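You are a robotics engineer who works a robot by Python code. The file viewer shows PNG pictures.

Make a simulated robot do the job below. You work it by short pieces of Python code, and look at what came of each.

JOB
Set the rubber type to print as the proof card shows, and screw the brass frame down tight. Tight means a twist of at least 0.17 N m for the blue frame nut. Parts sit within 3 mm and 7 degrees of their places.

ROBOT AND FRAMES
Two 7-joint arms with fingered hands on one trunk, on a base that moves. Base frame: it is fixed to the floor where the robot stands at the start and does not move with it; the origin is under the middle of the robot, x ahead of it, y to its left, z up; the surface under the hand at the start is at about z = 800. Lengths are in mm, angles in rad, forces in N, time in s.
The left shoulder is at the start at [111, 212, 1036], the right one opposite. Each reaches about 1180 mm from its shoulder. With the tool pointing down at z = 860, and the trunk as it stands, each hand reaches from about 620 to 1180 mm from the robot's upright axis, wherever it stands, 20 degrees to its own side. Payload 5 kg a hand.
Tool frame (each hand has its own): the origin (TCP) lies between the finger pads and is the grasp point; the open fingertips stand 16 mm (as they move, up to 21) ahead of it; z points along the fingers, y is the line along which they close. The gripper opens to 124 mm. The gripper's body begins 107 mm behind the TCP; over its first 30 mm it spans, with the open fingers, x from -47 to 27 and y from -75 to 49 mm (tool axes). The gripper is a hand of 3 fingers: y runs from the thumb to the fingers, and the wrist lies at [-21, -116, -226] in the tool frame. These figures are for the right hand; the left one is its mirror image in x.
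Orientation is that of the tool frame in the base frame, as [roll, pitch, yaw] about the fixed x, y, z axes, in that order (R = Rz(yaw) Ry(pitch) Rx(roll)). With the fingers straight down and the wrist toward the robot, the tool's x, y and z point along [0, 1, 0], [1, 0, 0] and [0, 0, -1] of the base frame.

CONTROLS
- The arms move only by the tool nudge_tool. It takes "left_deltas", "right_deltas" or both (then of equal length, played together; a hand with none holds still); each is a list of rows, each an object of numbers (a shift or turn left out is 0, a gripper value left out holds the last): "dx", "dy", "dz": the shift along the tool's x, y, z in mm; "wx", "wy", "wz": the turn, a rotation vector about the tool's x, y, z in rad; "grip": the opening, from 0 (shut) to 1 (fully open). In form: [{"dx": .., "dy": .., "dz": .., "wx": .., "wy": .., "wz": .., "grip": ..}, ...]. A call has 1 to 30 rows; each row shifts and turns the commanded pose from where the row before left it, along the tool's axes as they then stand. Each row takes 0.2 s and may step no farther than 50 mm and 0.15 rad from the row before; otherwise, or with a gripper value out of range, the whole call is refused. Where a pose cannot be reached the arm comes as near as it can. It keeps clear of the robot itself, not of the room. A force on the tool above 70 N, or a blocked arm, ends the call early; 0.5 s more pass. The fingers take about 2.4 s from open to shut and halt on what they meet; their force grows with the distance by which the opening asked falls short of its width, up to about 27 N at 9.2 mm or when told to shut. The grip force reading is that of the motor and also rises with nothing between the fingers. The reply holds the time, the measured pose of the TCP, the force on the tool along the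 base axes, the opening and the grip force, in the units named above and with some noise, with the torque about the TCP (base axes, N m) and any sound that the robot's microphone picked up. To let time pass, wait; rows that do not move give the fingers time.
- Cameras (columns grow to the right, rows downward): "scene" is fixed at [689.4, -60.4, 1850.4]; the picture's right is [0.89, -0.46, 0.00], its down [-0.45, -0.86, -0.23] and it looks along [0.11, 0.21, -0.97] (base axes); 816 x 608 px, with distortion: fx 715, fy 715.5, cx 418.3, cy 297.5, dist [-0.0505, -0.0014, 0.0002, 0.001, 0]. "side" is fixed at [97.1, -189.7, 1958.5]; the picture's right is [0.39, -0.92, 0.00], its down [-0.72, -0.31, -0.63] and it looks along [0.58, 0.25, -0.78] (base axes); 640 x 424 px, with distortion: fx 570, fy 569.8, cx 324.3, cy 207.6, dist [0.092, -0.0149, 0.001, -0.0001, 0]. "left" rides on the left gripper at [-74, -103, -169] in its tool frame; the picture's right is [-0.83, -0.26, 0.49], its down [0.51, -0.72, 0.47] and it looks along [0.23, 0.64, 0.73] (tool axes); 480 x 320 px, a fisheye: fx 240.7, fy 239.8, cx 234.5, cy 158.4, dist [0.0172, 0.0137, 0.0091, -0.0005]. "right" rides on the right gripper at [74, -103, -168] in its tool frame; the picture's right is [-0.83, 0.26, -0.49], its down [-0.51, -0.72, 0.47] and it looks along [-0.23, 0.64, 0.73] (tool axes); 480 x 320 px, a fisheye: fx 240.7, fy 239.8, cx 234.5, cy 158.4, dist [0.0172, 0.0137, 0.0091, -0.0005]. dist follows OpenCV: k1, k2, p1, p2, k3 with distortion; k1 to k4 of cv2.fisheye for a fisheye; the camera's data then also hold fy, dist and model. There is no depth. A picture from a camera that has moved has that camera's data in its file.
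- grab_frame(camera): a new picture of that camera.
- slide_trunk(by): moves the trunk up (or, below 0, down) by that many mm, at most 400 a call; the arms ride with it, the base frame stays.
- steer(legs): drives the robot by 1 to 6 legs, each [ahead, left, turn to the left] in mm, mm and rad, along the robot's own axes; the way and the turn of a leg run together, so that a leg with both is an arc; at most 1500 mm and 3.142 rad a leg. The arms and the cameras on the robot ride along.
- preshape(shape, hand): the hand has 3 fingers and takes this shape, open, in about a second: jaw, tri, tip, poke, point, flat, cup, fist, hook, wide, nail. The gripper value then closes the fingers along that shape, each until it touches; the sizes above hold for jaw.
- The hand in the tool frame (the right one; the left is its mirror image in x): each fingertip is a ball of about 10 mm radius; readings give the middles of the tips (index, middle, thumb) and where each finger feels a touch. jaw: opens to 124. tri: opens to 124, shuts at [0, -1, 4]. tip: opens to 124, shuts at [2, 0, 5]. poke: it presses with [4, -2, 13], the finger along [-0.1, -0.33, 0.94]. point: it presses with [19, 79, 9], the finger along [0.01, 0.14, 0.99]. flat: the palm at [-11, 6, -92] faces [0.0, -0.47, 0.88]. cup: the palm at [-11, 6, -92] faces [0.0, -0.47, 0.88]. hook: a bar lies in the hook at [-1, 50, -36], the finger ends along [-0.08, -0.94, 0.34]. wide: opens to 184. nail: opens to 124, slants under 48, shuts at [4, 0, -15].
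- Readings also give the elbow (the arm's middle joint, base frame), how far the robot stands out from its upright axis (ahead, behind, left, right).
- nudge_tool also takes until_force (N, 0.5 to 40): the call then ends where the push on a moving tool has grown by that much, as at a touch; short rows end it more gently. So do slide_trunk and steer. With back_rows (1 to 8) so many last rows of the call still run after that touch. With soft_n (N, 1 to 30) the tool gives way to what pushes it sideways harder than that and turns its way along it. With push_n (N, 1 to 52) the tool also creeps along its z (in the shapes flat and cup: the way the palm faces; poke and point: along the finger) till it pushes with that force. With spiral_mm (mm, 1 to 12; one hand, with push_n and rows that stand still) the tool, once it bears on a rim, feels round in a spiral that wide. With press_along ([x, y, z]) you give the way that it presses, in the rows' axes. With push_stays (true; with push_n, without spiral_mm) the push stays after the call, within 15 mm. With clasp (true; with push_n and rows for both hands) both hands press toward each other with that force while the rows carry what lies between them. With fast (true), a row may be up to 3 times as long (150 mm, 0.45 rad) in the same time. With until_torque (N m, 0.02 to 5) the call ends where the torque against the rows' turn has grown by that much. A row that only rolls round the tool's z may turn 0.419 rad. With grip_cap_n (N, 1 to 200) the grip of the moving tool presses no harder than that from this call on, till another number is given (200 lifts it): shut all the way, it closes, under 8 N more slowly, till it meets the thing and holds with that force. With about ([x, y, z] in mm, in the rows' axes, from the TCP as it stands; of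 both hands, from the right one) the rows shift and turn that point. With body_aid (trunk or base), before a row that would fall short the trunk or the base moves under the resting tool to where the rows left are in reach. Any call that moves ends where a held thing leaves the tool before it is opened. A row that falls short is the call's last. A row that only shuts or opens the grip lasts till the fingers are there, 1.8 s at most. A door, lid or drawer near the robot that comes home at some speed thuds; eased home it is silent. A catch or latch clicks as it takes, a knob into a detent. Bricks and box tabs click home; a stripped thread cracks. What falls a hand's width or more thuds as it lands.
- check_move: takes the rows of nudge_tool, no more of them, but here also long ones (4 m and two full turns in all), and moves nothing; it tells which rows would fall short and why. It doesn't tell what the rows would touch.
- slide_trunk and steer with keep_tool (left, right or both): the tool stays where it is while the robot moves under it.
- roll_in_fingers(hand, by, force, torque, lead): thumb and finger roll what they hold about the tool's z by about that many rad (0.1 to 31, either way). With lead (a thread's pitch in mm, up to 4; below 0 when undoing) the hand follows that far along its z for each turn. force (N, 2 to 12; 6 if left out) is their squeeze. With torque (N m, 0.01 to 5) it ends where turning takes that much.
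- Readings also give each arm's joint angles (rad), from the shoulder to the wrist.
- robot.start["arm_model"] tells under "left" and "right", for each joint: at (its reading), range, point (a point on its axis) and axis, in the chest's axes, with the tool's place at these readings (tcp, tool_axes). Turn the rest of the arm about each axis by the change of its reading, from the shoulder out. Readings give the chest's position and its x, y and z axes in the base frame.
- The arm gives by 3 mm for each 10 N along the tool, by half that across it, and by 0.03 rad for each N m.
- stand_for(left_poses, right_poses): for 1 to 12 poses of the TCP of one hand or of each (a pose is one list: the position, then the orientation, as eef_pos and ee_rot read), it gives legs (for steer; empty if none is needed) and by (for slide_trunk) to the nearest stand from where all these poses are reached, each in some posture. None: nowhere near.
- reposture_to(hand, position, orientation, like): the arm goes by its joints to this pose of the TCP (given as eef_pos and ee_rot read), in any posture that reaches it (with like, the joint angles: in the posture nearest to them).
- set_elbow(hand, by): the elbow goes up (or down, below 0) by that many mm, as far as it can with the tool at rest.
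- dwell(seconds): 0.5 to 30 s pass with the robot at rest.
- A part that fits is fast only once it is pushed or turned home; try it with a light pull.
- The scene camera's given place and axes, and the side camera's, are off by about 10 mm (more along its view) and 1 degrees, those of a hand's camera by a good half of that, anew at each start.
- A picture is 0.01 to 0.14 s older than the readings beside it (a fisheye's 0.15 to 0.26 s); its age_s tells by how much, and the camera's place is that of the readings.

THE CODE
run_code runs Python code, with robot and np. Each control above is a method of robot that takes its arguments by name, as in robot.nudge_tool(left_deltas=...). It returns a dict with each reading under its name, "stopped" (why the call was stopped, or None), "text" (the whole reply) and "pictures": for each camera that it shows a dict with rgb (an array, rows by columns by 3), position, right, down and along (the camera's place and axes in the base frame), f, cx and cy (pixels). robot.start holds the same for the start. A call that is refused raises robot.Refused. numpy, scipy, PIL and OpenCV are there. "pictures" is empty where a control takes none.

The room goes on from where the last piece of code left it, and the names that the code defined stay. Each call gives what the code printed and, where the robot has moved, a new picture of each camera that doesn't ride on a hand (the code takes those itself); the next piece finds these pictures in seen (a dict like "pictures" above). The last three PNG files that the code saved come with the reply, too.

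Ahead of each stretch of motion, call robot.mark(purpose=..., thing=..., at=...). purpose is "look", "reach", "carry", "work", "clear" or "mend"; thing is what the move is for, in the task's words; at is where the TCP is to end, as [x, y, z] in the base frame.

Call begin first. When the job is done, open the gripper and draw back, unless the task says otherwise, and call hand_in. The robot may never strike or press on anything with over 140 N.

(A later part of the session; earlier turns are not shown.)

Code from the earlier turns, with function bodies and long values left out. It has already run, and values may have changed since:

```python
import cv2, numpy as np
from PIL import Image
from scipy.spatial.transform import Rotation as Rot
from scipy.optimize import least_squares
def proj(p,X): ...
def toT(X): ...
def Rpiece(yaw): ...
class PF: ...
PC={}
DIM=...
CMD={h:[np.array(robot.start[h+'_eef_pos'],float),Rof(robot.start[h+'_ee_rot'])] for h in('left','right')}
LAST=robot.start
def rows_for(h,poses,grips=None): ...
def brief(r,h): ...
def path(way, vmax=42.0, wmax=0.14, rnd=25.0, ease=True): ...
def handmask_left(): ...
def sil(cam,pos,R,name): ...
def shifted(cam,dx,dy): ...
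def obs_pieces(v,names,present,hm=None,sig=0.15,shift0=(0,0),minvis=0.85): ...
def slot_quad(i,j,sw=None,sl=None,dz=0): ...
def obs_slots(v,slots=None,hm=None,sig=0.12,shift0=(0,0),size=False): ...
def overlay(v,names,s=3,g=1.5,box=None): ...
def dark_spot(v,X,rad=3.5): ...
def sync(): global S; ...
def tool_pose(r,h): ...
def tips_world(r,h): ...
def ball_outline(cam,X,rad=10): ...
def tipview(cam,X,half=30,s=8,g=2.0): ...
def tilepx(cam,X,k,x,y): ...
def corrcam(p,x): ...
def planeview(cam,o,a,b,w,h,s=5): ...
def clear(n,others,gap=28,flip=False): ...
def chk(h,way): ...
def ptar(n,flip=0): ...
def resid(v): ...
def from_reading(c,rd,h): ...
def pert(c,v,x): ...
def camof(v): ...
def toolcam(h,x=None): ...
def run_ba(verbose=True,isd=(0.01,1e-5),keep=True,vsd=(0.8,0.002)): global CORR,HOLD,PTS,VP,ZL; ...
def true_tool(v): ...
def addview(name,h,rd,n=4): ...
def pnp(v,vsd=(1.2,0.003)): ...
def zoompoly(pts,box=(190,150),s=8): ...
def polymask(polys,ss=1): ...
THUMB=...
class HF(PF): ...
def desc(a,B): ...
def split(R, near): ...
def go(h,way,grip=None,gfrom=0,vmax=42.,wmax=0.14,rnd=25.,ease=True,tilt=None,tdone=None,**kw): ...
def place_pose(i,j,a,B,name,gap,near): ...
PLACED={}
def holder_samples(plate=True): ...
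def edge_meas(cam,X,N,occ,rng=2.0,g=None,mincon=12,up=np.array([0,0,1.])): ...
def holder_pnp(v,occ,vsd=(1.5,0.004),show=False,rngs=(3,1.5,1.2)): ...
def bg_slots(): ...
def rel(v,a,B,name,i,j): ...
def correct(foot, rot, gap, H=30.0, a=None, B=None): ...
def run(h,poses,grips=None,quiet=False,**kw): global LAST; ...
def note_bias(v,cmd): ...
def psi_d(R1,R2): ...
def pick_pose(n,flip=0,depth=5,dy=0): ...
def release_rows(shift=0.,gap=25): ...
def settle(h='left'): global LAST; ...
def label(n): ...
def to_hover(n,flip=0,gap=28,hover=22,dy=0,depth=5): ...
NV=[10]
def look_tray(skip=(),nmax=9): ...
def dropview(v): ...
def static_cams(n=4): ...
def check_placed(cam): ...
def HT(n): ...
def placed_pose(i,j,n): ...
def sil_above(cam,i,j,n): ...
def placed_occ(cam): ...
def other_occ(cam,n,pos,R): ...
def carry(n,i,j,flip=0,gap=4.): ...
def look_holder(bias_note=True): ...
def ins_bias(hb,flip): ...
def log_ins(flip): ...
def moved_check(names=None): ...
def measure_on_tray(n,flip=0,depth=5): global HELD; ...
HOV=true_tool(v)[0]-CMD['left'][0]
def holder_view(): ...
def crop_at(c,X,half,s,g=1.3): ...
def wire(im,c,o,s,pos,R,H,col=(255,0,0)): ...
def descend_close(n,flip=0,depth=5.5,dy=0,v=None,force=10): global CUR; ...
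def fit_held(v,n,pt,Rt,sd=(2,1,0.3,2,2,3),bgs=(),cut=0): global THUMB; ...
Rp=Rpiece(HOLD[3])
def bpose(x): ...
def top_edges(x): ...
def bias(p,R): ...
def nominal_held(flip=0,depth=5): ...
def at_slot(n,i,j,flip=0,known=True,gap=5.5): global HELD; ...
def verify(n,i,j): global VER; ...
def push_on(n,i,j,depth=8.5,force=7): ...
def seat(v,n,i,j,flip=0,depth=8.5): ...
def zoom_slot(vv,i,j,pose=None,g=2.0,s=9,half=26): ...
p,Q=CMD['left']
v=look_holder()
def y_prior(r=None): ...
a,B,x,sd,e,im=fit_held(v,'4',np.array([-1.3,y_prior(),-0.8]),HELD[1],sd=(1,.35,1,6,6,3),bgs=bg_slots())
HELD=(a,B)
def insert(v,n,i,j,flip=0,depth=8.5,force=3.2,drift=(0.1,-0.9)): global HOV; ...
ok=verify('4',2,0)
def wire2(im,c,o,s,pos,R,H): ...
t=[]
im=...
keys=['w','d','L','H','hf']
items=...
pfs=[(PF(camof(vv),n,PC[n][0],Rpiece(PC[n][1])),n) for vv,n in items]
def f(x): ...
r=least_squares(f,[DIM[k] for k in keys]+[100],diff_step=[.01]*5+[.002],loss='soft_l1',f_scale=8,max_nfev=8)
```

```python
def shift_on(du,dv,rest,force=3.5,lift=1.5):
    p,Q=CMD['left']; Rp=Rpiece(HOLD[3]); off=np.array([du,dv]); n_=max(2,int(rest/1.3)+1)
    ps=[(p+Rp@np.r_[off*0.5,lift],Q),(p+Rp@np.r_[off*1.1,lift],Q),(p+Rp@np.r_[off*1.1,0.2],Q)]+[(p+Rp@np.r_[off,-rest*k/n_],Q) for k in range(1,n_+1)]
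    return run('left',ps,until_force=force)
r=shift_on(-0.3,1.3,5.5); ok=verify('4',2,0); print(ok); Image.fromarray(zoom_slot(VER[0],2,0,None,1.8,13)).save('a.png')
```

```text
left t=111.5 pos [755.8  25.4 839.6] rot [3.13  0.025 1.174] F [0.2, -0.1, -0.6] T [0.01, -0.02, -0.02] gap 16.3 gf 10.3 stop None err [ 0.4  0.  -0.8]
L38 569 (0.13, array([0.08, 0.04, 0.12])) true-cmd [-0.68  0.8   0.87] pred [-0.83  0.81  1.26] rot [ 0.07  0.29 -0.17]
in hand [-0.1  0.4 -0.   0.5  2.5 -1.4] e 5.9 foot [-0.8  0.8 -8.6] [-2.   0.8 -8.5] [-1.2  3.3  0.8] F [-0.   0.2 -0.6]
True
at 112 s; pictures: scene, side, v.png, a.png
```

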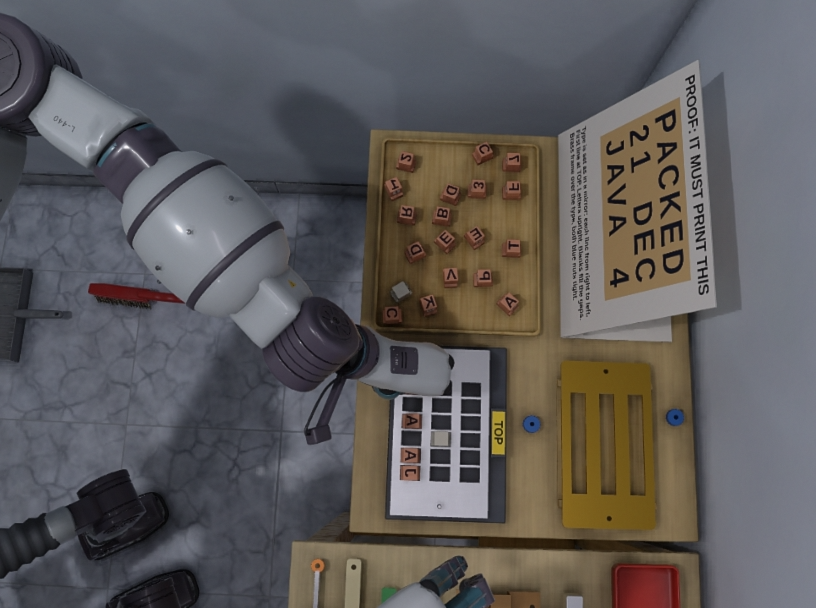

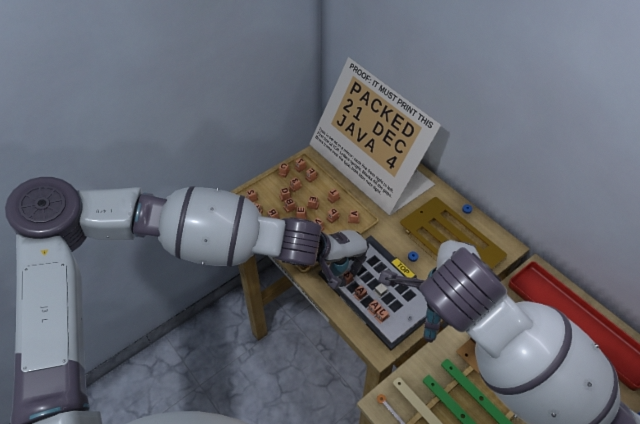

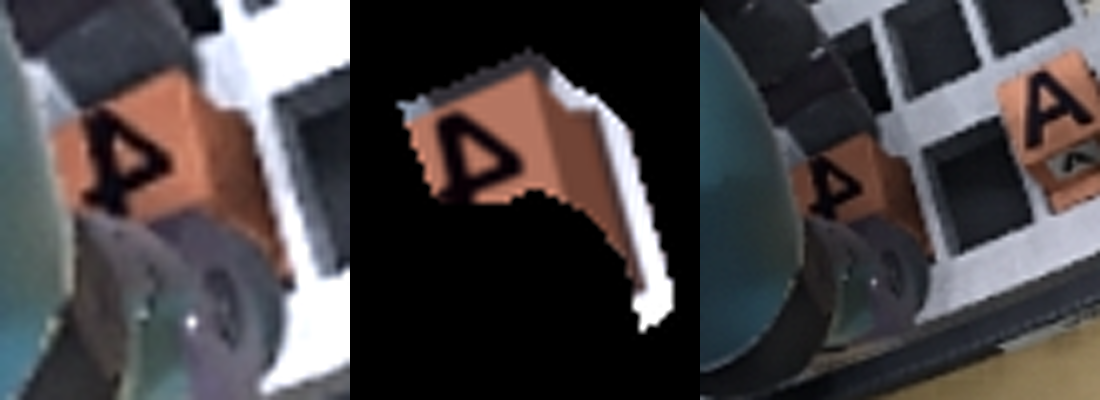

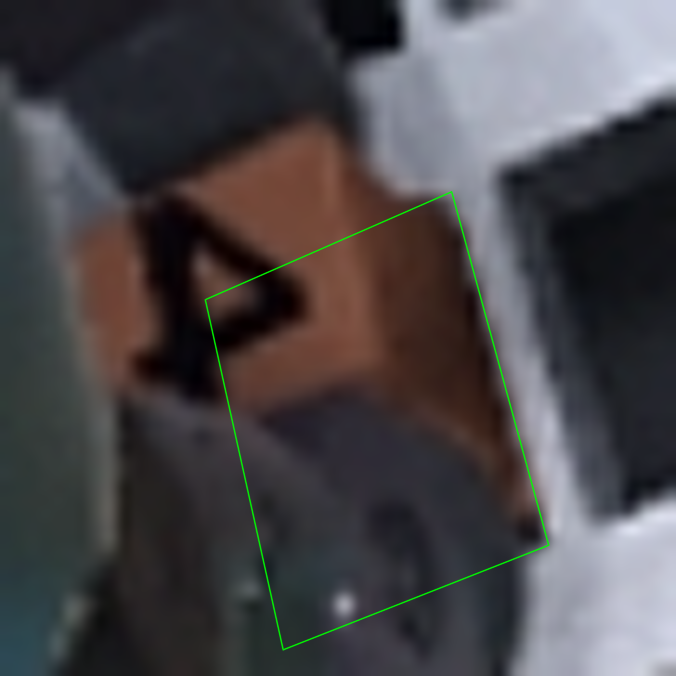

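```python
DIM.update(w=19.72,d=19.7,L=27.55,H=29.2,hf=9.1,Hb=23.5); SEAT=10.2
THUMB=THUMB|(polymask([zoompoly([(285,365),(365,335),(380,380),(305,420)])])>0)
AIM={0:np.array([0,0.45]),1:np.array([0.2,0.0])}
def insert(v,n,i,j,flip=0,depth=8.5,force=3.3,drift=(0.1,-0.9)):
    global HOV
    foot,rot=rel(v,*HELD,n,i,j); H=HT(n); HOV=true_tool(v)[0]-CMD['left'][0]
    q1,Q1=correct(foot-np.r_[AIM[flip],0],rot*0.7,0,H)
    q=q1-np.r_[drift,0.5*(0.3-HOV[2])]
    g=CMD['left'][0][2]-q[2]; gs=[]
    g=min(g,max(g-2.5,2.5)); gs.append(g)
    while g>-depth+1e-6:
        g=max(-depth,g-(2.2 if g>3 else 1.2 if g>-4.5 else 1.8)); gs.append(g)
    return run('left',[(q+[0,0,g],Q1) for g in gs],until_force=force)
def measure_on_tray(n,flip=0,depth=5):
    global HELD
    an,Bn=nominal_held(flip,depth); an[1]=y_prior()
    NV[0]+=0; c=robot.grab_frame(camera='left')['pictures']['left']['rgb'].astype(float)
    if (c[...,0]-c[...,2])[190:225,225:250].mean()<8 and n[0]!='b': print('hand camera blocked'); HELD=(an,Bn); return None
    v=look_tray(skip=(n,)); p,R=true_tool(v)
    if np.linalg.norm(p-CMD['left'][0])>5.5: print('view rejected'); dropview(v); HELD=(an,Bn); return None
    note_bias(v,CMD['left'])
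    a0=R.T@(PC[n][0]-p); B0=R.T@Rpiece(PC[n][1])
    Bm=Rot.from_matrix([B0,Bn]).mean([1,2]).as_matrix()
    a,B,x,sd,e,im=fit_held(v,n,np.array([a0[0],an[1],a0[2]]),Bm,sd=(1,.6,.15,1.5,1.5,2))
    print('before',desc(a0,B0),'\nnow',desc(a,B),'e',round(e,1),'yprior',an[1]); HELD=(a,B); Image.fromarray(im).save('t.png'); return v
def at_slot(n,i,j,flip=0,known=True,gap=5.5):
    global HELD
    y0=y_prior()
    if carry(n,i,j,flip,gap=gap) is None: return None
    settle(); v=look_holder(); a0=HELD[0].copy(); a0[1]+=0.7*(y_prior()-y0)
    if known: a0[2]+=0.3
    a,B,x,sd,e,im=fit_held(v,n,a0,HELD[1],sd=(.7,.3,.45,2,2,1.5) if known else (2,.3,.7,2,2,2),bgs=bg_slots()); print(desc(a,B),x.round(2),'e',round(e,1),LAST['left_fingertips'],LAST['left_touch']); HELD=(a,B)
    print('foot',*rel(v,a,B,n,i,j)); Image.fromarray(im).save('h.png'); return v
def fetch(n,i,j,flip=0,depth=5.5,dy=0,look=True,gap=5.5,open_=28):
    print('moved?',moved_check())
    if to_hover(n,flip,gap=open_,dy=dy,depth=depth) is None: return None
    print('elbow',toT(np.array(LAST['left_elbow'])).round(0)); v=None
    if look:
        settle(); c=robot.grab_frame(camera='left')['pictures']['left']['rgb'].astype(float)
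        if (c[...,0]-c[...,2])[150:300,260:450].mean()>5:
            v=look_tray()
            if np.linalg.norm(true_tool(v)[0]-CMD['left'][0])>5.5: dropview(v); v=None
            else: note_bias(v,CMD['left'])
    if not descend_close(n,flip,depth,dy,v): return None
    k=measure_on_tray(n,flip,depth)
    return at_slot(n,i,j,flip,k is not None,gap)
CUR='4'; release_rows(0,25); PLACED[2,0]='4'
v=fetch('V',2,3,look=False,gap=9)
```

```text
moved? {'D2': np.float64(0.91), 'K': np.float64(0.91), 'C2': np.float64(0.91), 'b2': np.float64(0.94), 'R': np.float64(0.93)}
left t=116.5 pos [876.5 153.8 852.7] rot [ 3.14   0.    -0.328] F [0.1, 0.5, 0.8] T [-0.05, -0.01, -0.02] gap 26.9 gf 0.1 stop None err [-0.5  2.1 -2.4]
elbow [[-328. -430. 1049.]]
left t=119.4 pos [877.3 152.1 830.1] rot [ 3.141 -0.001 -0.324] F [0.0, 0.3, 0.3] T [0.0, 0.02, 0.02] gap 17.2 gf 9.7 stop None err [ 0.3  0.4 -1.8]
[[-3.3, 15.5, 5.2], [13.0, -3.6, -65.3], [0.6, -19.2, 3.7]] [[-2.1, 9.0, 5.8], None, [-0.4, -10.6, 2.5]]
L39 pnp (6, np.float64(0.05224990060662431)) true-cmd [ 1.16  0.01 -0.89] pred [-0.11 -0.51 -0.3 ] rot [-0.01  0.11 -0.14]
before top [-2.04  2.1  -2.09] foot [-1.99  2.07 27.91] rot [0.1 0.1 3.4] 
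now top [-2.44 -0.19 -2.05] foot [-2.33 -0.33 27.95] rot [0.3 0.2 4.5] e 6.3 yprior 0.050000000000000266
left t=122.9 pos [718.4 -36.1 857.9] rot [3.138 0.004 1.166] F [-0.1, -0.3, -0.3] T [-0.02, 0.04, 0.01] gap 17.3 gf 10.2 stop None err [-3.3  1.3  0.1]
L40 309 (0.12, array([0.06, 0.08, 0.14])) true-cmd [-2.76  1.19 -0.21] pred [-1.01  0.96  1.29] rot [0.08 0.12 0.01]
top [-2.22 -0.05 -1.79] foot [-2.17 -0.12 28.21] rot [0.1 0.1 4. ] [ 0.22  0.13 -0.04 -0.15 -0.11 -0.46 -0.01  0.46] e 5.9 [[-3.3, 15.5, 5.2], [13.2, -1.8, -71.0], [0.6, -19.2, 3.7]] [[-1.8, 8.8, 5.3], None, [-0.4, -11.3, 2.7]]
foot [ 0.427 -1.532  7.244] [ 0.005 -0.082  0.475]
at 123 s; pictures: scene, side, t.png, h.png
```

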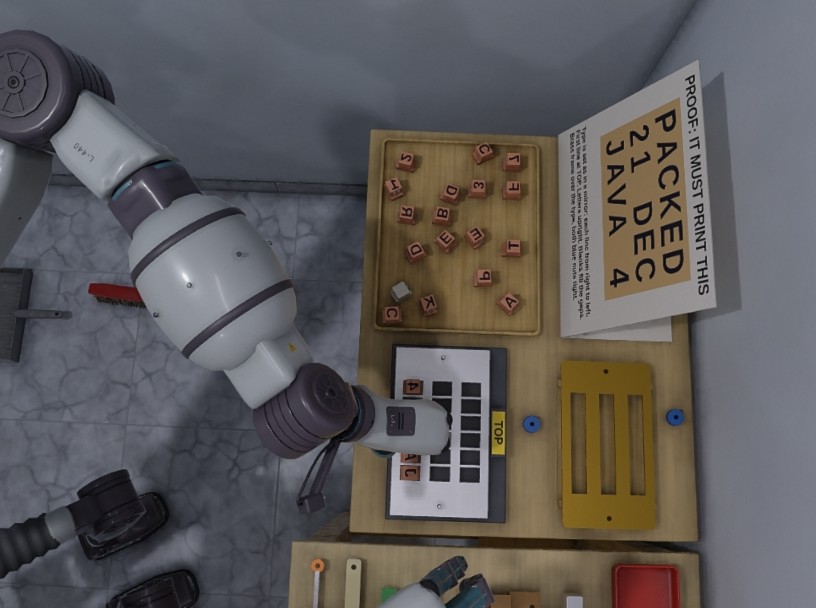

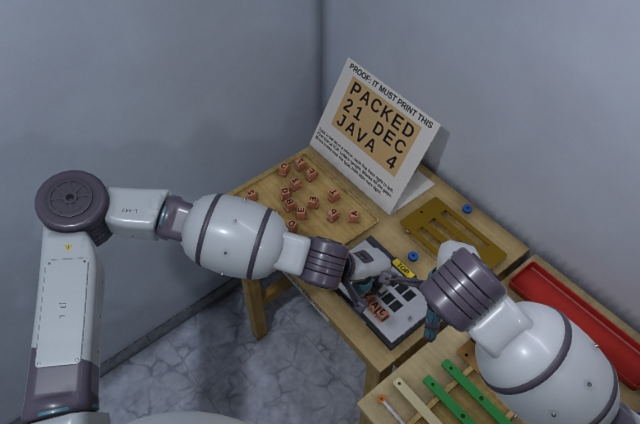

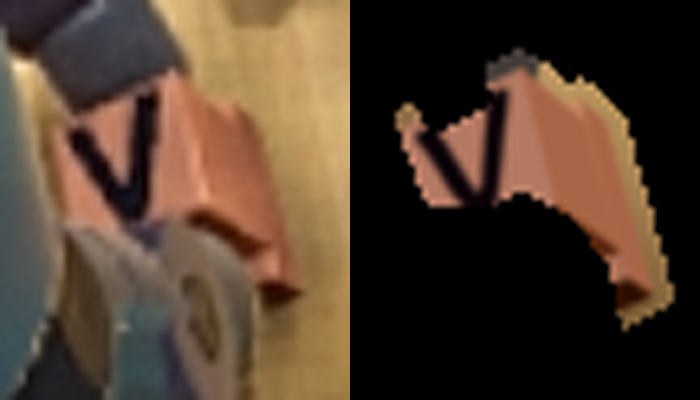

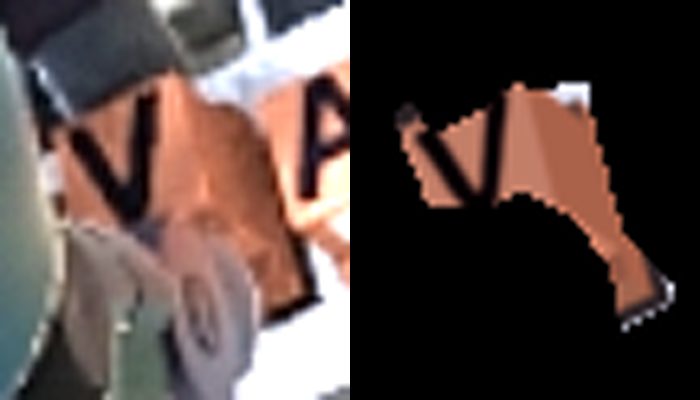

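```python
SLOTB={0:[np.array(k) for k in((-0.95,-0.1),(-0.2,-0.2),(-0.8,0.1),(-1.6,0.9),(0,0.2),(-0.7,0.8))],1:[np.array((-0.6,-1.8))]}
def seat(v,n,i,j,flip=0,depth=8.5):
    hb=(true_tool(v)[0]-CMD['left'][0])[:2]; w=0.5 if flip==0 else 0.75
    pred=w*(hb+[0.2,-0.9])+(1-w)*np.mean(SLOTB[flip][-6:],0)
    r=insert(v,n,i,j,flip,depth=depth,drift=pred-hb); ok=verify(n,i,j)
    s=(true_tool(VER[0])[0]-CMD['left'][0])[:2]-0.12*np.array(LAST['left_contact_force'][:2]); SLOTB[flip].append(s); print('pred',pred.round(2),'got',s.round(2))
    for k in range(2):
        vv,foot,f2,F=VER
        if ok or np.abs(foot[:2]).max()>3 or not r['stopped']: break
        d=-(foot[:2]-AIM[flip])*0.9+0.3*F[:2]; m=np.linalg.norm(d)
        d*=np.clip(m,0.6,1.9)/max(m,1e-6); print('shift',d.round(2))
        r=shift_on(d[0],d[1],max(1.5,depth+foot[2])); ok=verify(n,i,j)
    print('seated',ok); return ok
ok=seat(v,'V',2,3,depth=8)
```

```text
left t=125.5 pos [723.2 -37.2 848.2] rot [-3.141  0.004  1.158] F [-1.3, 0.7, 1.1] T [0.0, 0.03, 0.03] gap 17.3 gf 10.3 stop stopped in row 8 (left hand): the force on the tool changed by as much as was asked; the commanded pose now lies on the row's line, as far along as the tool got err [ 0.7 -0.1  0. ]
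L41 312 (0.13, array([0.05, 0.07, 0.13])) true-cmd [-1.    0.16  0.57] pred [-1.28  1.    1.06] rot [-0.    0.11 -0.16]
in hand [-0.3  0.2  0.5  0.3  2.1 -0.8] e 6.5 foot [-0.1  1.1 -1.5] [-1.   1.1 -2. ] [-0.4  2.   0.8] F [-0.  -1.5  1.1]
pred [-1.63  0.29] got [-0.85  0.08]
shift [ 0.13 -1.01]
left t=127.2 pos [721.4 -38.3 847.9] rot [-3.141  0.004  1.158] F [-0.9, 1.6, 0.6] T [0.03, 0.01, 0.02] gap 16.8 gf 9.6 stop stopped in row 6 (left hand): the force on the tool changed by as much as was asked; the commanded pose now lies on the row's line, as far along as the tool got err [-0.1 -1.6  0. ]
L42 310 (0.13, array([0.05, 0.07, 0.13])) true-cmd [-0.68 -0.09  1.15] pred [-1.28  1.    1.05] rot [ 0.01  0.13 -0.19]
in hand [-0.3  0.4  0.2 -0.   1.4 -1.4] e 6.3 foot [ 0.1  0.4 -1.3] [-0.4  0.7 -1.5] [-0.   1.3  1.4] F [-1.  -1.5  0.6]
shift [-0.39 -0.45]
left t=129.5 pos [721.3 -37.  840.8] rot [3.14  0.006 1.158] F [0.6, -1.1, -0.4] T [-0.02, -0.01, 0.0] gap 16.8 gf 9.8 stop None err [ 0.1 -0.8 -0.4]
L43 305 (0.12, array([0.05, 0.07, 0.12])) true-cmd [-1.01  0.49  0.42] pred [-1.28  1.    1.05] rot [-0.02  0.07 -0.17]
in hand [-0.4  0.2  0.3  0.5  1.5 -0.9] e 6.0 foot [-0.7 -0.6 -8.7] [-1.1 -0.6 -9. ] [-0.5  1.4  0.9] F [ 0.7  1.  -0.4]
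seated True
at 130 s; pictures: scene, side, v.png
```

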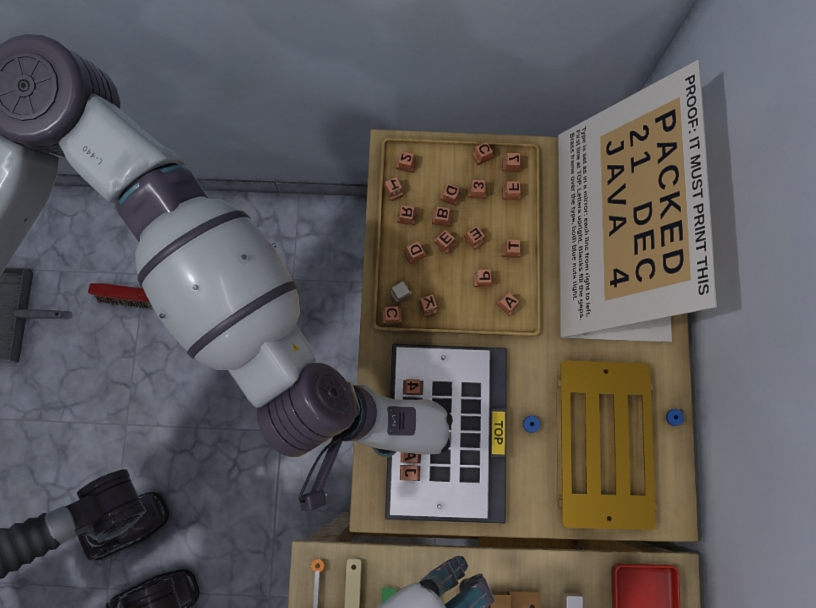

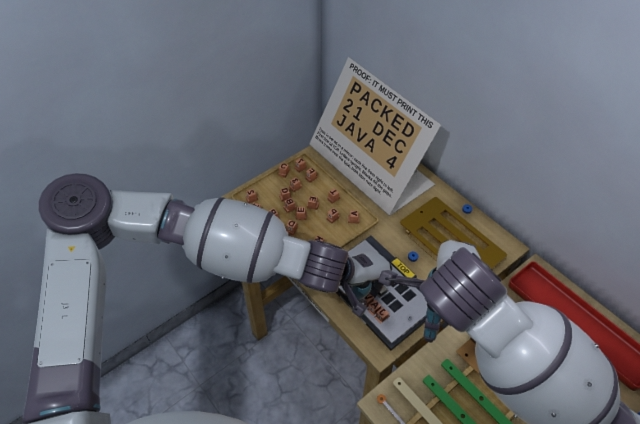

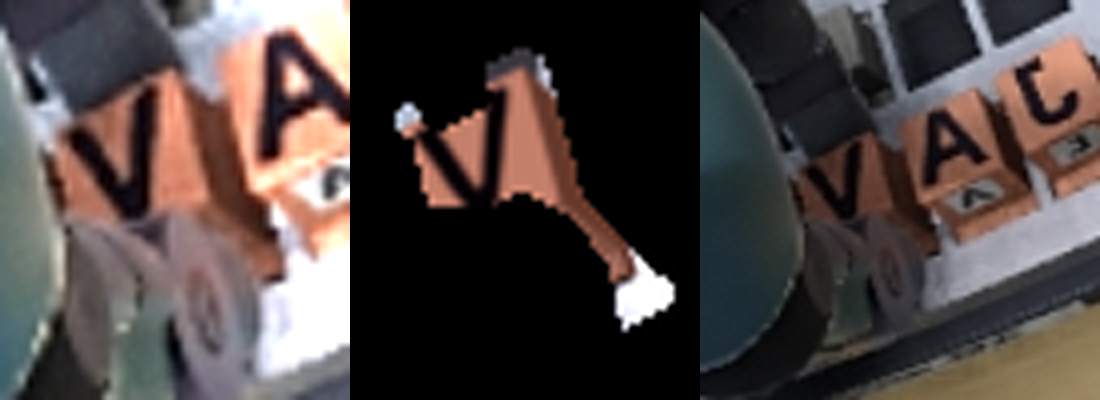

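```python
AIM[0]=np.array([-0.25,0.1]); AIM[1]=np.array([0.4,0.3])
def seat(v,n,i,j,flip=0,depth=8.5):
    hb=(true_tool(v)[0]-CMD['left'][0])[:2]; w=0.4 if flip==0 else 0.7
    pred=w*(hb+[0.3,-0.9])+(1-w)*np.mean(SLOTB[flip][-6:],0)
    r=insert(v,n,i,j,flip,depth=depth,drift=pred-hb,force=5); ok=verify(n,i,j)
    s=(true_tool(VER[0])[0]-CMD['left'][0])[:2]-0.12*np.array(LAST['left_contact_force'][:2]); SLOTB[flip].append(s); print('pred',pred.round(2),'got',s.round(2))
    for k in range(2):
        vv,foot,f2,F=VER
        if ok or np.abs(foot[:2]).max()>3 or not r['stopped']: break
        d=-(foot[:2]-AIM[flip])*0.9+0.35*F[:2]; m=np.linalg.norm(d)
        d*=np.clip(m,0.7,2.0)/max(m,1e-6); print('shift',d.round(2))
        r=shift_on(d[0],d[1],max(1.5,depth+foot[2]),force=5,lift=float(np.clip(-foot[2]-0.5,1.0,3))); ok=verify(n,i,j)
    print('seated',ok); return ok
release_rows(-0.8,25); PLACED[2,3]='V'
v=fetch('C1',0,3,flip=1,look=False)
```

```text
moved? {'D2': np.float64(0.93), 'K': np.float64(0.94), 'C2': np.float64(0.96), 'b2': np.float64(0.96)}
left t=134.6 pos [1014.3  309.4  855.8] rot [-3.139  0.001  1.661] F [-0.5, 0.9, 0.2] T [0.01, 0.0, -0.01] gap 28.2 gf 0.0 stop None err [ 2.2 -0.6  0.7]
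elbow [[-354. -494. 1106.]]
left t=137.2 pos [1011.4  309.1  834.2] rot [-3.14   0.001  1.661] F [0.0, -0.6, 0.0] T [-0.01, -0.02, 0.01] gap 16.8 gf 9.8 stop None err [-0.7 -0.9  1. ]
[[-1.6, 17.2, 4.9], [11.7, -5.4, -58.5], [0.1, -19.0, 2.8]] [[-2.9, 9.3, 5.0], None, [-1.4, -10.0, 3.3]]
L44 pnp (3, np.float64(0.035121447435893446)) true-cmd [-1.09 -2.32  0.86] pred [-2.33 -0.64 -1.6 ] rot [-0.05  0.05 -0.13]
before top [0.79 0.11 0.97] foot [ 0.81  0.14 30.97] rot [-0.1  0.   3.4] 
now top [1.   0.91 0.99] foot [ 1.62  0.58 30.98] rot [0.7 1.2 3.8] e 5.1 yprior 0.9999999999999996
left t=143.7 pos [797.6 -76.4 860.9] rot [ 3.128  0.017 -1.985] F [0.2, 0.2, -0.6] T [-0.06, 0.02, 0.02] gap 14.9 gf 10.3 stop None err [ 1.5 -0.4  1.4]
L45 357 (0.12, array([0.08, 0.05, 0.15])) true-cmd [ 1.84 -3.22  1.25] pred [-0.91 -1.09 -0.85] rot [-0.13  0.28  0.05]
top [0.71 0.5  1.68] foot [ 0.21 -0.38 31.67] rot [ 1.6 -1.   4.7] [-0.29 -0.1   0.39  1.04 -2.15  0.85 -0.02  0.15] e 11.4 [[-2.4, 16.7, 5.0], [12.4, -2.2, -71.6], [-1.5, -19.4, 2.7]] [[-3.3, 9.8, 5.2], None, [-0.7, -9.9, 4.1]]
foot [-0.735  4.176  6.935] [ 0.696  1.964 -0.847]
at 144 s; pictures: scene, side, t.png, h.png
```

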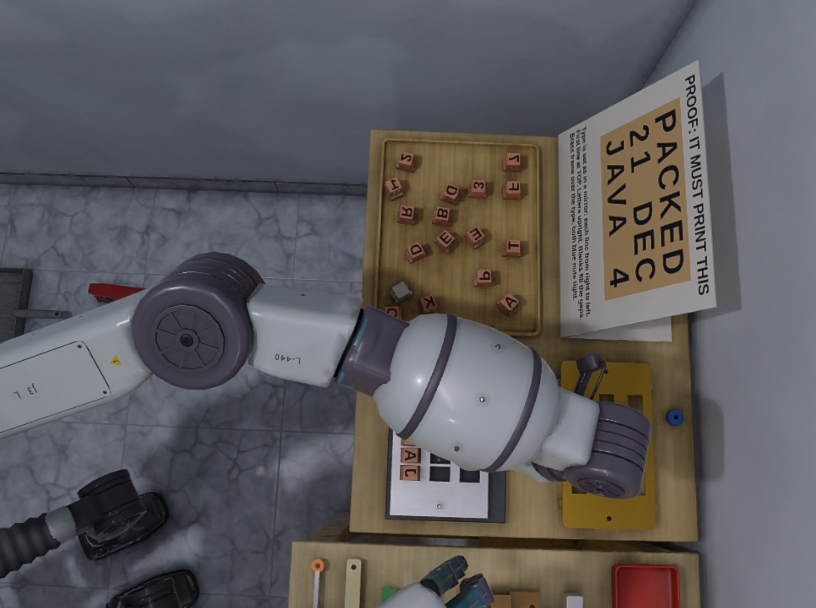

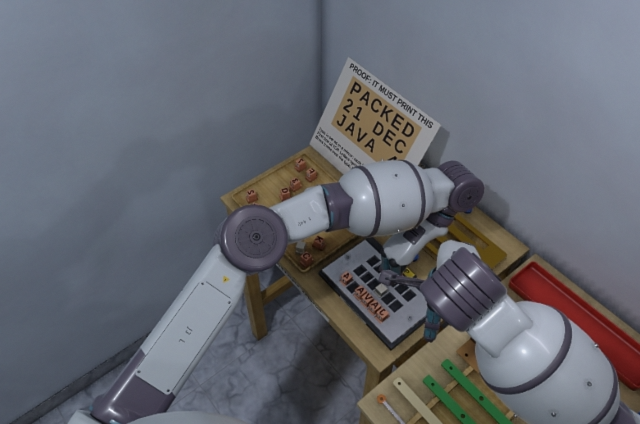

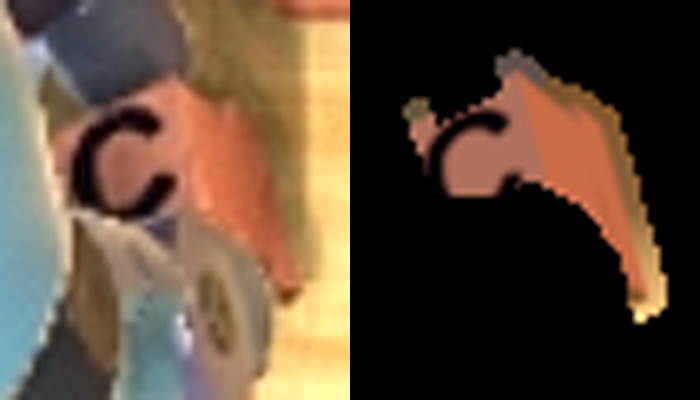

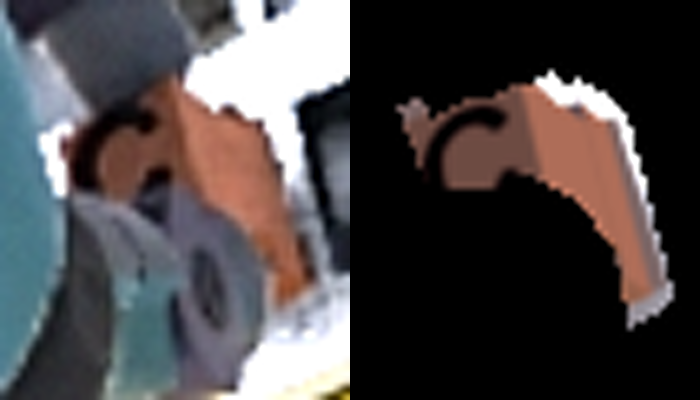

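```python
def refine(v,n,i,j,flip=0,gap=2.0):
    global HELD
    foot,rot=rel(v,*HELD,n,i,j); q,Q=correct(foot-np.r_[AIM[flip],0],rot*0.7,gap,HT(n)); p,R=CMD['left']
    run('left',[(p+(q-p)*[0.65,0.65,0.5],Rot.from_matrix([R,Q]).mean().as_matrix()),(q,Q)]); settle(); v=look_holder()
    a,B,x,sd,e,im=fit_held(v,n,*HELD,sd=(.6,.3,.6,2,2,1.5),bgs=bg_slots()); print(desc(a,B),x.round(2),'e',round(e,1),LAST['left_touch']); HELD=(a,B)
    print('foot',*rel(v,a,B,n,i,j)); Image.fromarray(im).save('h.png'); return v,x
v,x=refine(v,'C1',0,3,1)
if np.abs(x[:3]).max()<1.2 and np.abs(x[3:6]).max()<3:
    r=insert(v,'C1',0,3,1,depth=8.5,drift=(-0.3,0.2),force=5); ok=verify('C1',0,3); print(ok)
```

```text
left t=145.1 pos [792.4 -77.2 855.7] rot [ 3.119 -0.006 -1.978] F [0.1, -0.3, -0.3] T [0.0, -0.01, -0.02] gap 14.9 gf 10.2 stop None err [-0.3 -2.5  1.2]
L46 357 (0.12, array([0.08, 0.05, 0.14])) true-cmd [ 1.4  -3.06  2.02] pred [ 0.22 -1.96 -0.01] rot [-0.13  0.26 -0.04]
top [0.73 0.61 1.82] foot [ 0.12 -0.26 31.8 ] rot [ 1.6 -1.3  5.3] [ 0.02  0.12  0.14 -0.02 -0.25  0.62 -0.05  0.1 ] e 9.6 [[-3.2, 9.1, 4.7], None, [-0.2, -10.6, 4.3]]
foot [ 0.367 -0.281  2.638] [ 0.198  0.821 -0.97 ]
left t=147.5 pos [794.2 -75.7 851.8] rot [ 3.119 -0.011 -1.965] F [-0.7, -0.5, 1.7] T [0.01, 0.0, 0.01] gap 15.1 gf 10.6 stop stopped in row 7 (left hand): the force on the tool changed by as much as was asked; the commanded pose now lies on the row's line, as far along as the tool got err [ 0.5 -0.8  0. ]
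L47 349 (0.11, array([0.08, 0.04, 0.14])) true-cmd [ 0.88 -2.47  1.83] pred [ 0.57 -2.28  0.57] rot [-0.03  0.06  0.06]
in hand [ 0.4  0.2  0.5  0.2 -0.5 -0.4] e 12.1 foot [ 0.1 -0.  -0.3] [ 0.2 -0.1 -0.7] [0.3 1.  0.2] F [ 0.8 -0.4  1.7]
False
at 147 s; pictures: scene, side, h.png, v.png
```

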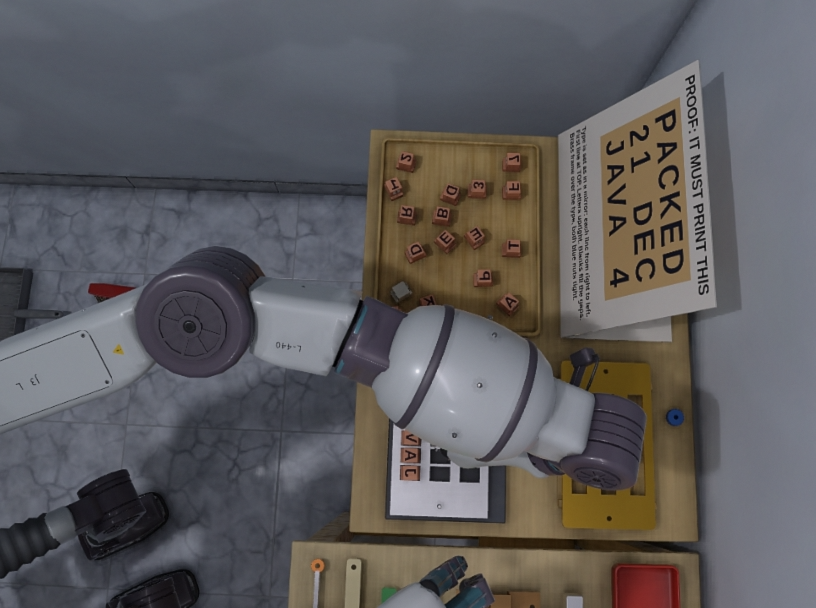

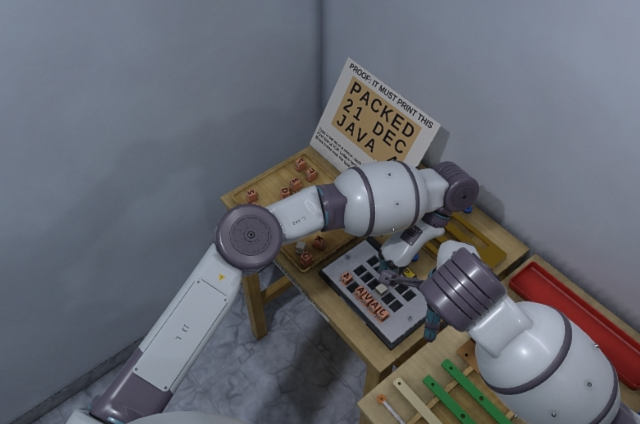

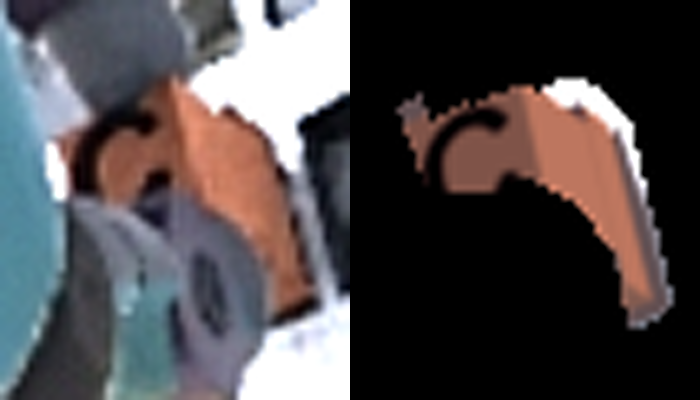

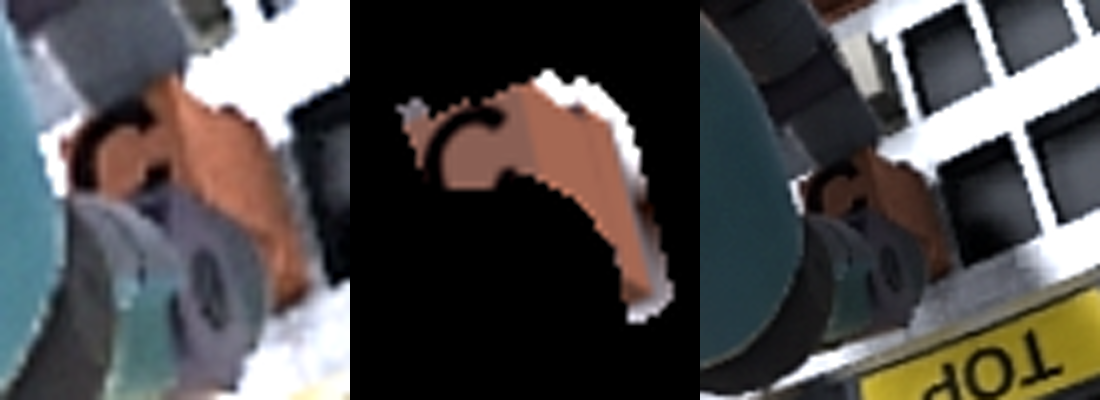

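```python
Image.fromarray(np.hstack([zoom_slot(k,0,3,None,2.0,13) for k in('L46','L47')])).save('a.png')
print(LAST['left_touch'],LAST['left_fingertips'],LAST['left_torque'])
```

```text
[[-3.0, 10.0, 4.9], None, [-0.5, -9.4, 3.7]] [[-2.9, 16.8, 5.8], [12.4, -2.2, -71.6], [-1.3, -17.8, 3.1]] [0.01, 0.0, 0.01]
at 147 s; pictures: a.png
```

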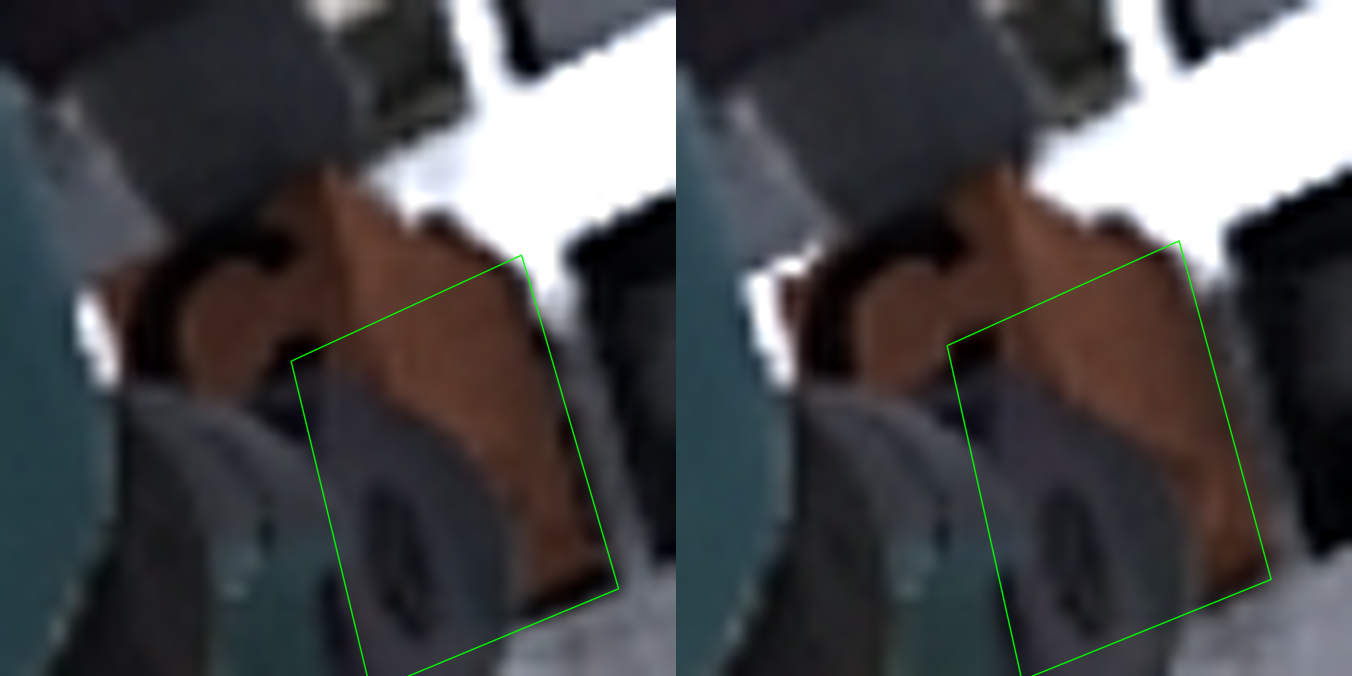

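```python
r=shift_on(0.8,-0.6,8.2,force=5,lift=1.0); ok=verify('C1',0,3); print(ok)
```

```text
left t=149.3 pos [792.8 -75.6 852.4] rot [ 3.12  -0.011 -1.965] F [1.2, -0.5, 1.1] T [-0.02, -0.02, -0.04] gap 15.2 gf 10.0 stop stopped in row 7 (left hand): the force on the tool changed by as much as was asked; the commanded pose now lies on the row's line, as far along as the tool got err [ 0.1 -0.2  0. ]
L48 349 (0.12, array([0.07, 0.04, 0.13])) true-cmd [ 0.9  -1.92  0.88] pred [ 0.57 -2.28  0.57] rot [-0.01  0.04  0.06]
in hand [ 0.4  0.   0.7  3.1 -3.4 -2. ] e 8.6 foot [ 0.4 -0.9 -0.6] [-1.1  0.5 -1.2] [2.9 4.2 1.7] F [-0.1  1.3  1.1]
False
at 149 s; pictures: scene, side, v.png
```

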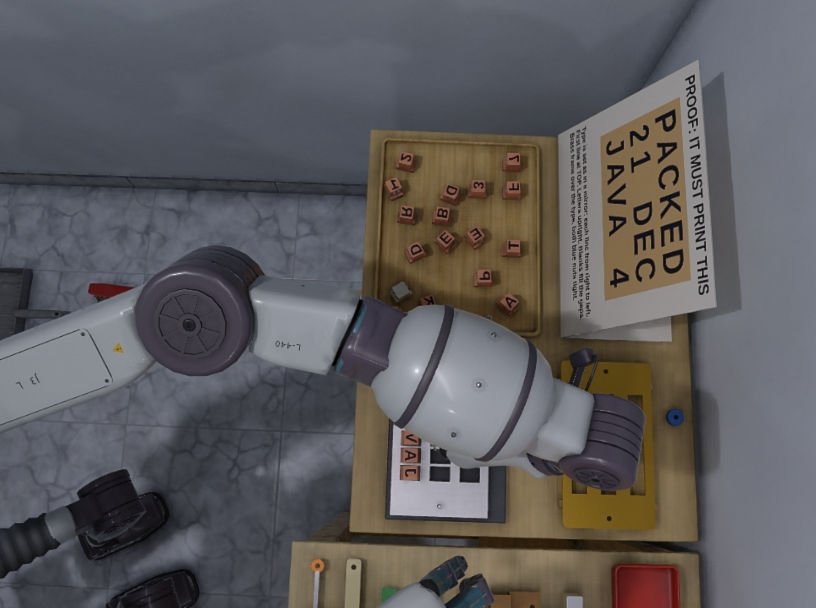

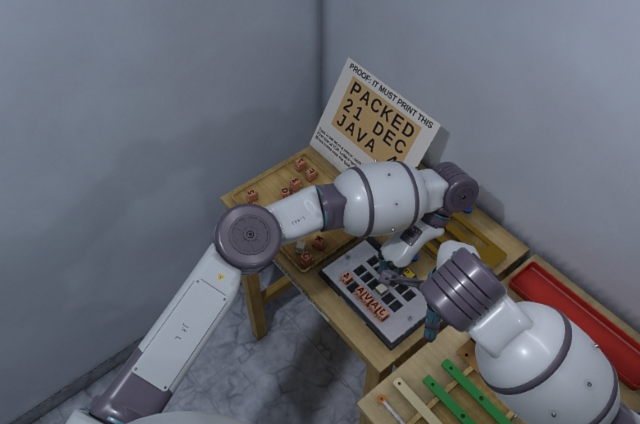

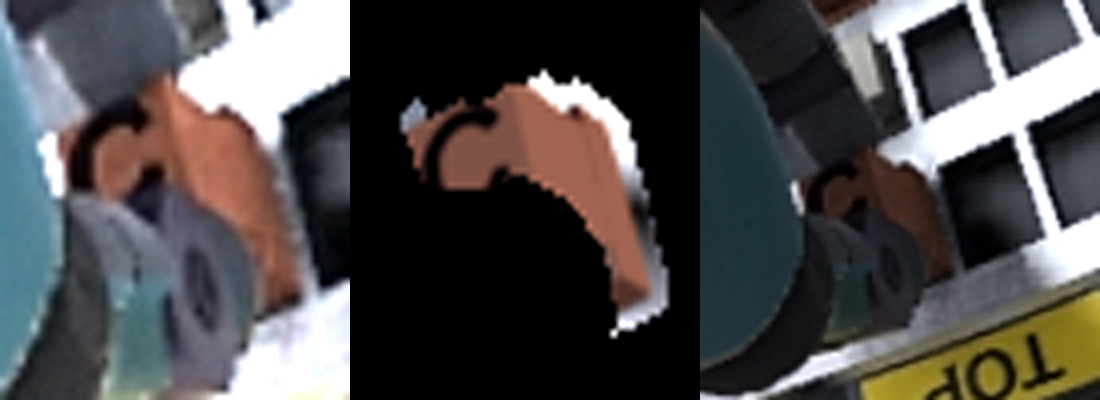

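```python
def free_look(n,i,j,up=3.5,d=(0,0)):
    global HELD
    p,Q=CMD['left']; Rp=Rpiece(HOLD[3]); y0=y_prior()
    run('left',[(p+Rp@[0,0,up*0.7],Q),(p+Rp@[d[0],d[1],up],Q)],quiet=True); settle(); v=look_holder(False)
    a0=HELD[0].copy(); a0[1]=0.5*(a0[1]+y_prior())
    a,B,x,sd,e,im=fit_held(v,n,a0,HELD[1],sd=(.8,.35,.7,4,4,2.5),bgs=bg_slots()); print(desc(a,B),x.round(2),'e',round(e,1),LAST['left_touch'],LAST['left_contact_force']); HELD=(a,B)
    print('foot',*rel(v,a,B,n,i,j)); Image.fromarray(im).save('h.png'); return v
v=free_look('C1',0,3,3.5,(0.7,0))
c=camof(v); p,R=true_tool(v); im,o=crop_at(c,p+R@[-4,0,12],26,13,2); im2=zoom_slot(v,0,3,None,2,13); wire2(im2,c,o,13,p+R@HELD[0],R@HELD[1],29.2); Image.fromarray(np.hstack([im,im2])).save('a.png')
```

```text
L49 355 (0.12, array([0.07, 0.05, 0.13])) true-cmd [ 1.26 -1.23  0.84] pred [ 0.57 -2.27  0.57] rot [-0.08  0.07  0.08]
top [0.57 0.97 1.85] foot [ 0.14 -0.06 31.83] rot [ 1.9 -0.9  5.1] [-0.17  0.09  0.02  0.29  0.38 -0.24 -0.01  0.17] e 10.6 [[-3.1, 9.4, 5.0], None, [-0.6, -10.8, 4.0]] [0.6, 0.7, -0.4]
foot [ 0.437 -1.093  2.824] [0.522 0.038 0.09 ]
at 150 s; pictures: scene, side, h.png, a.png
```

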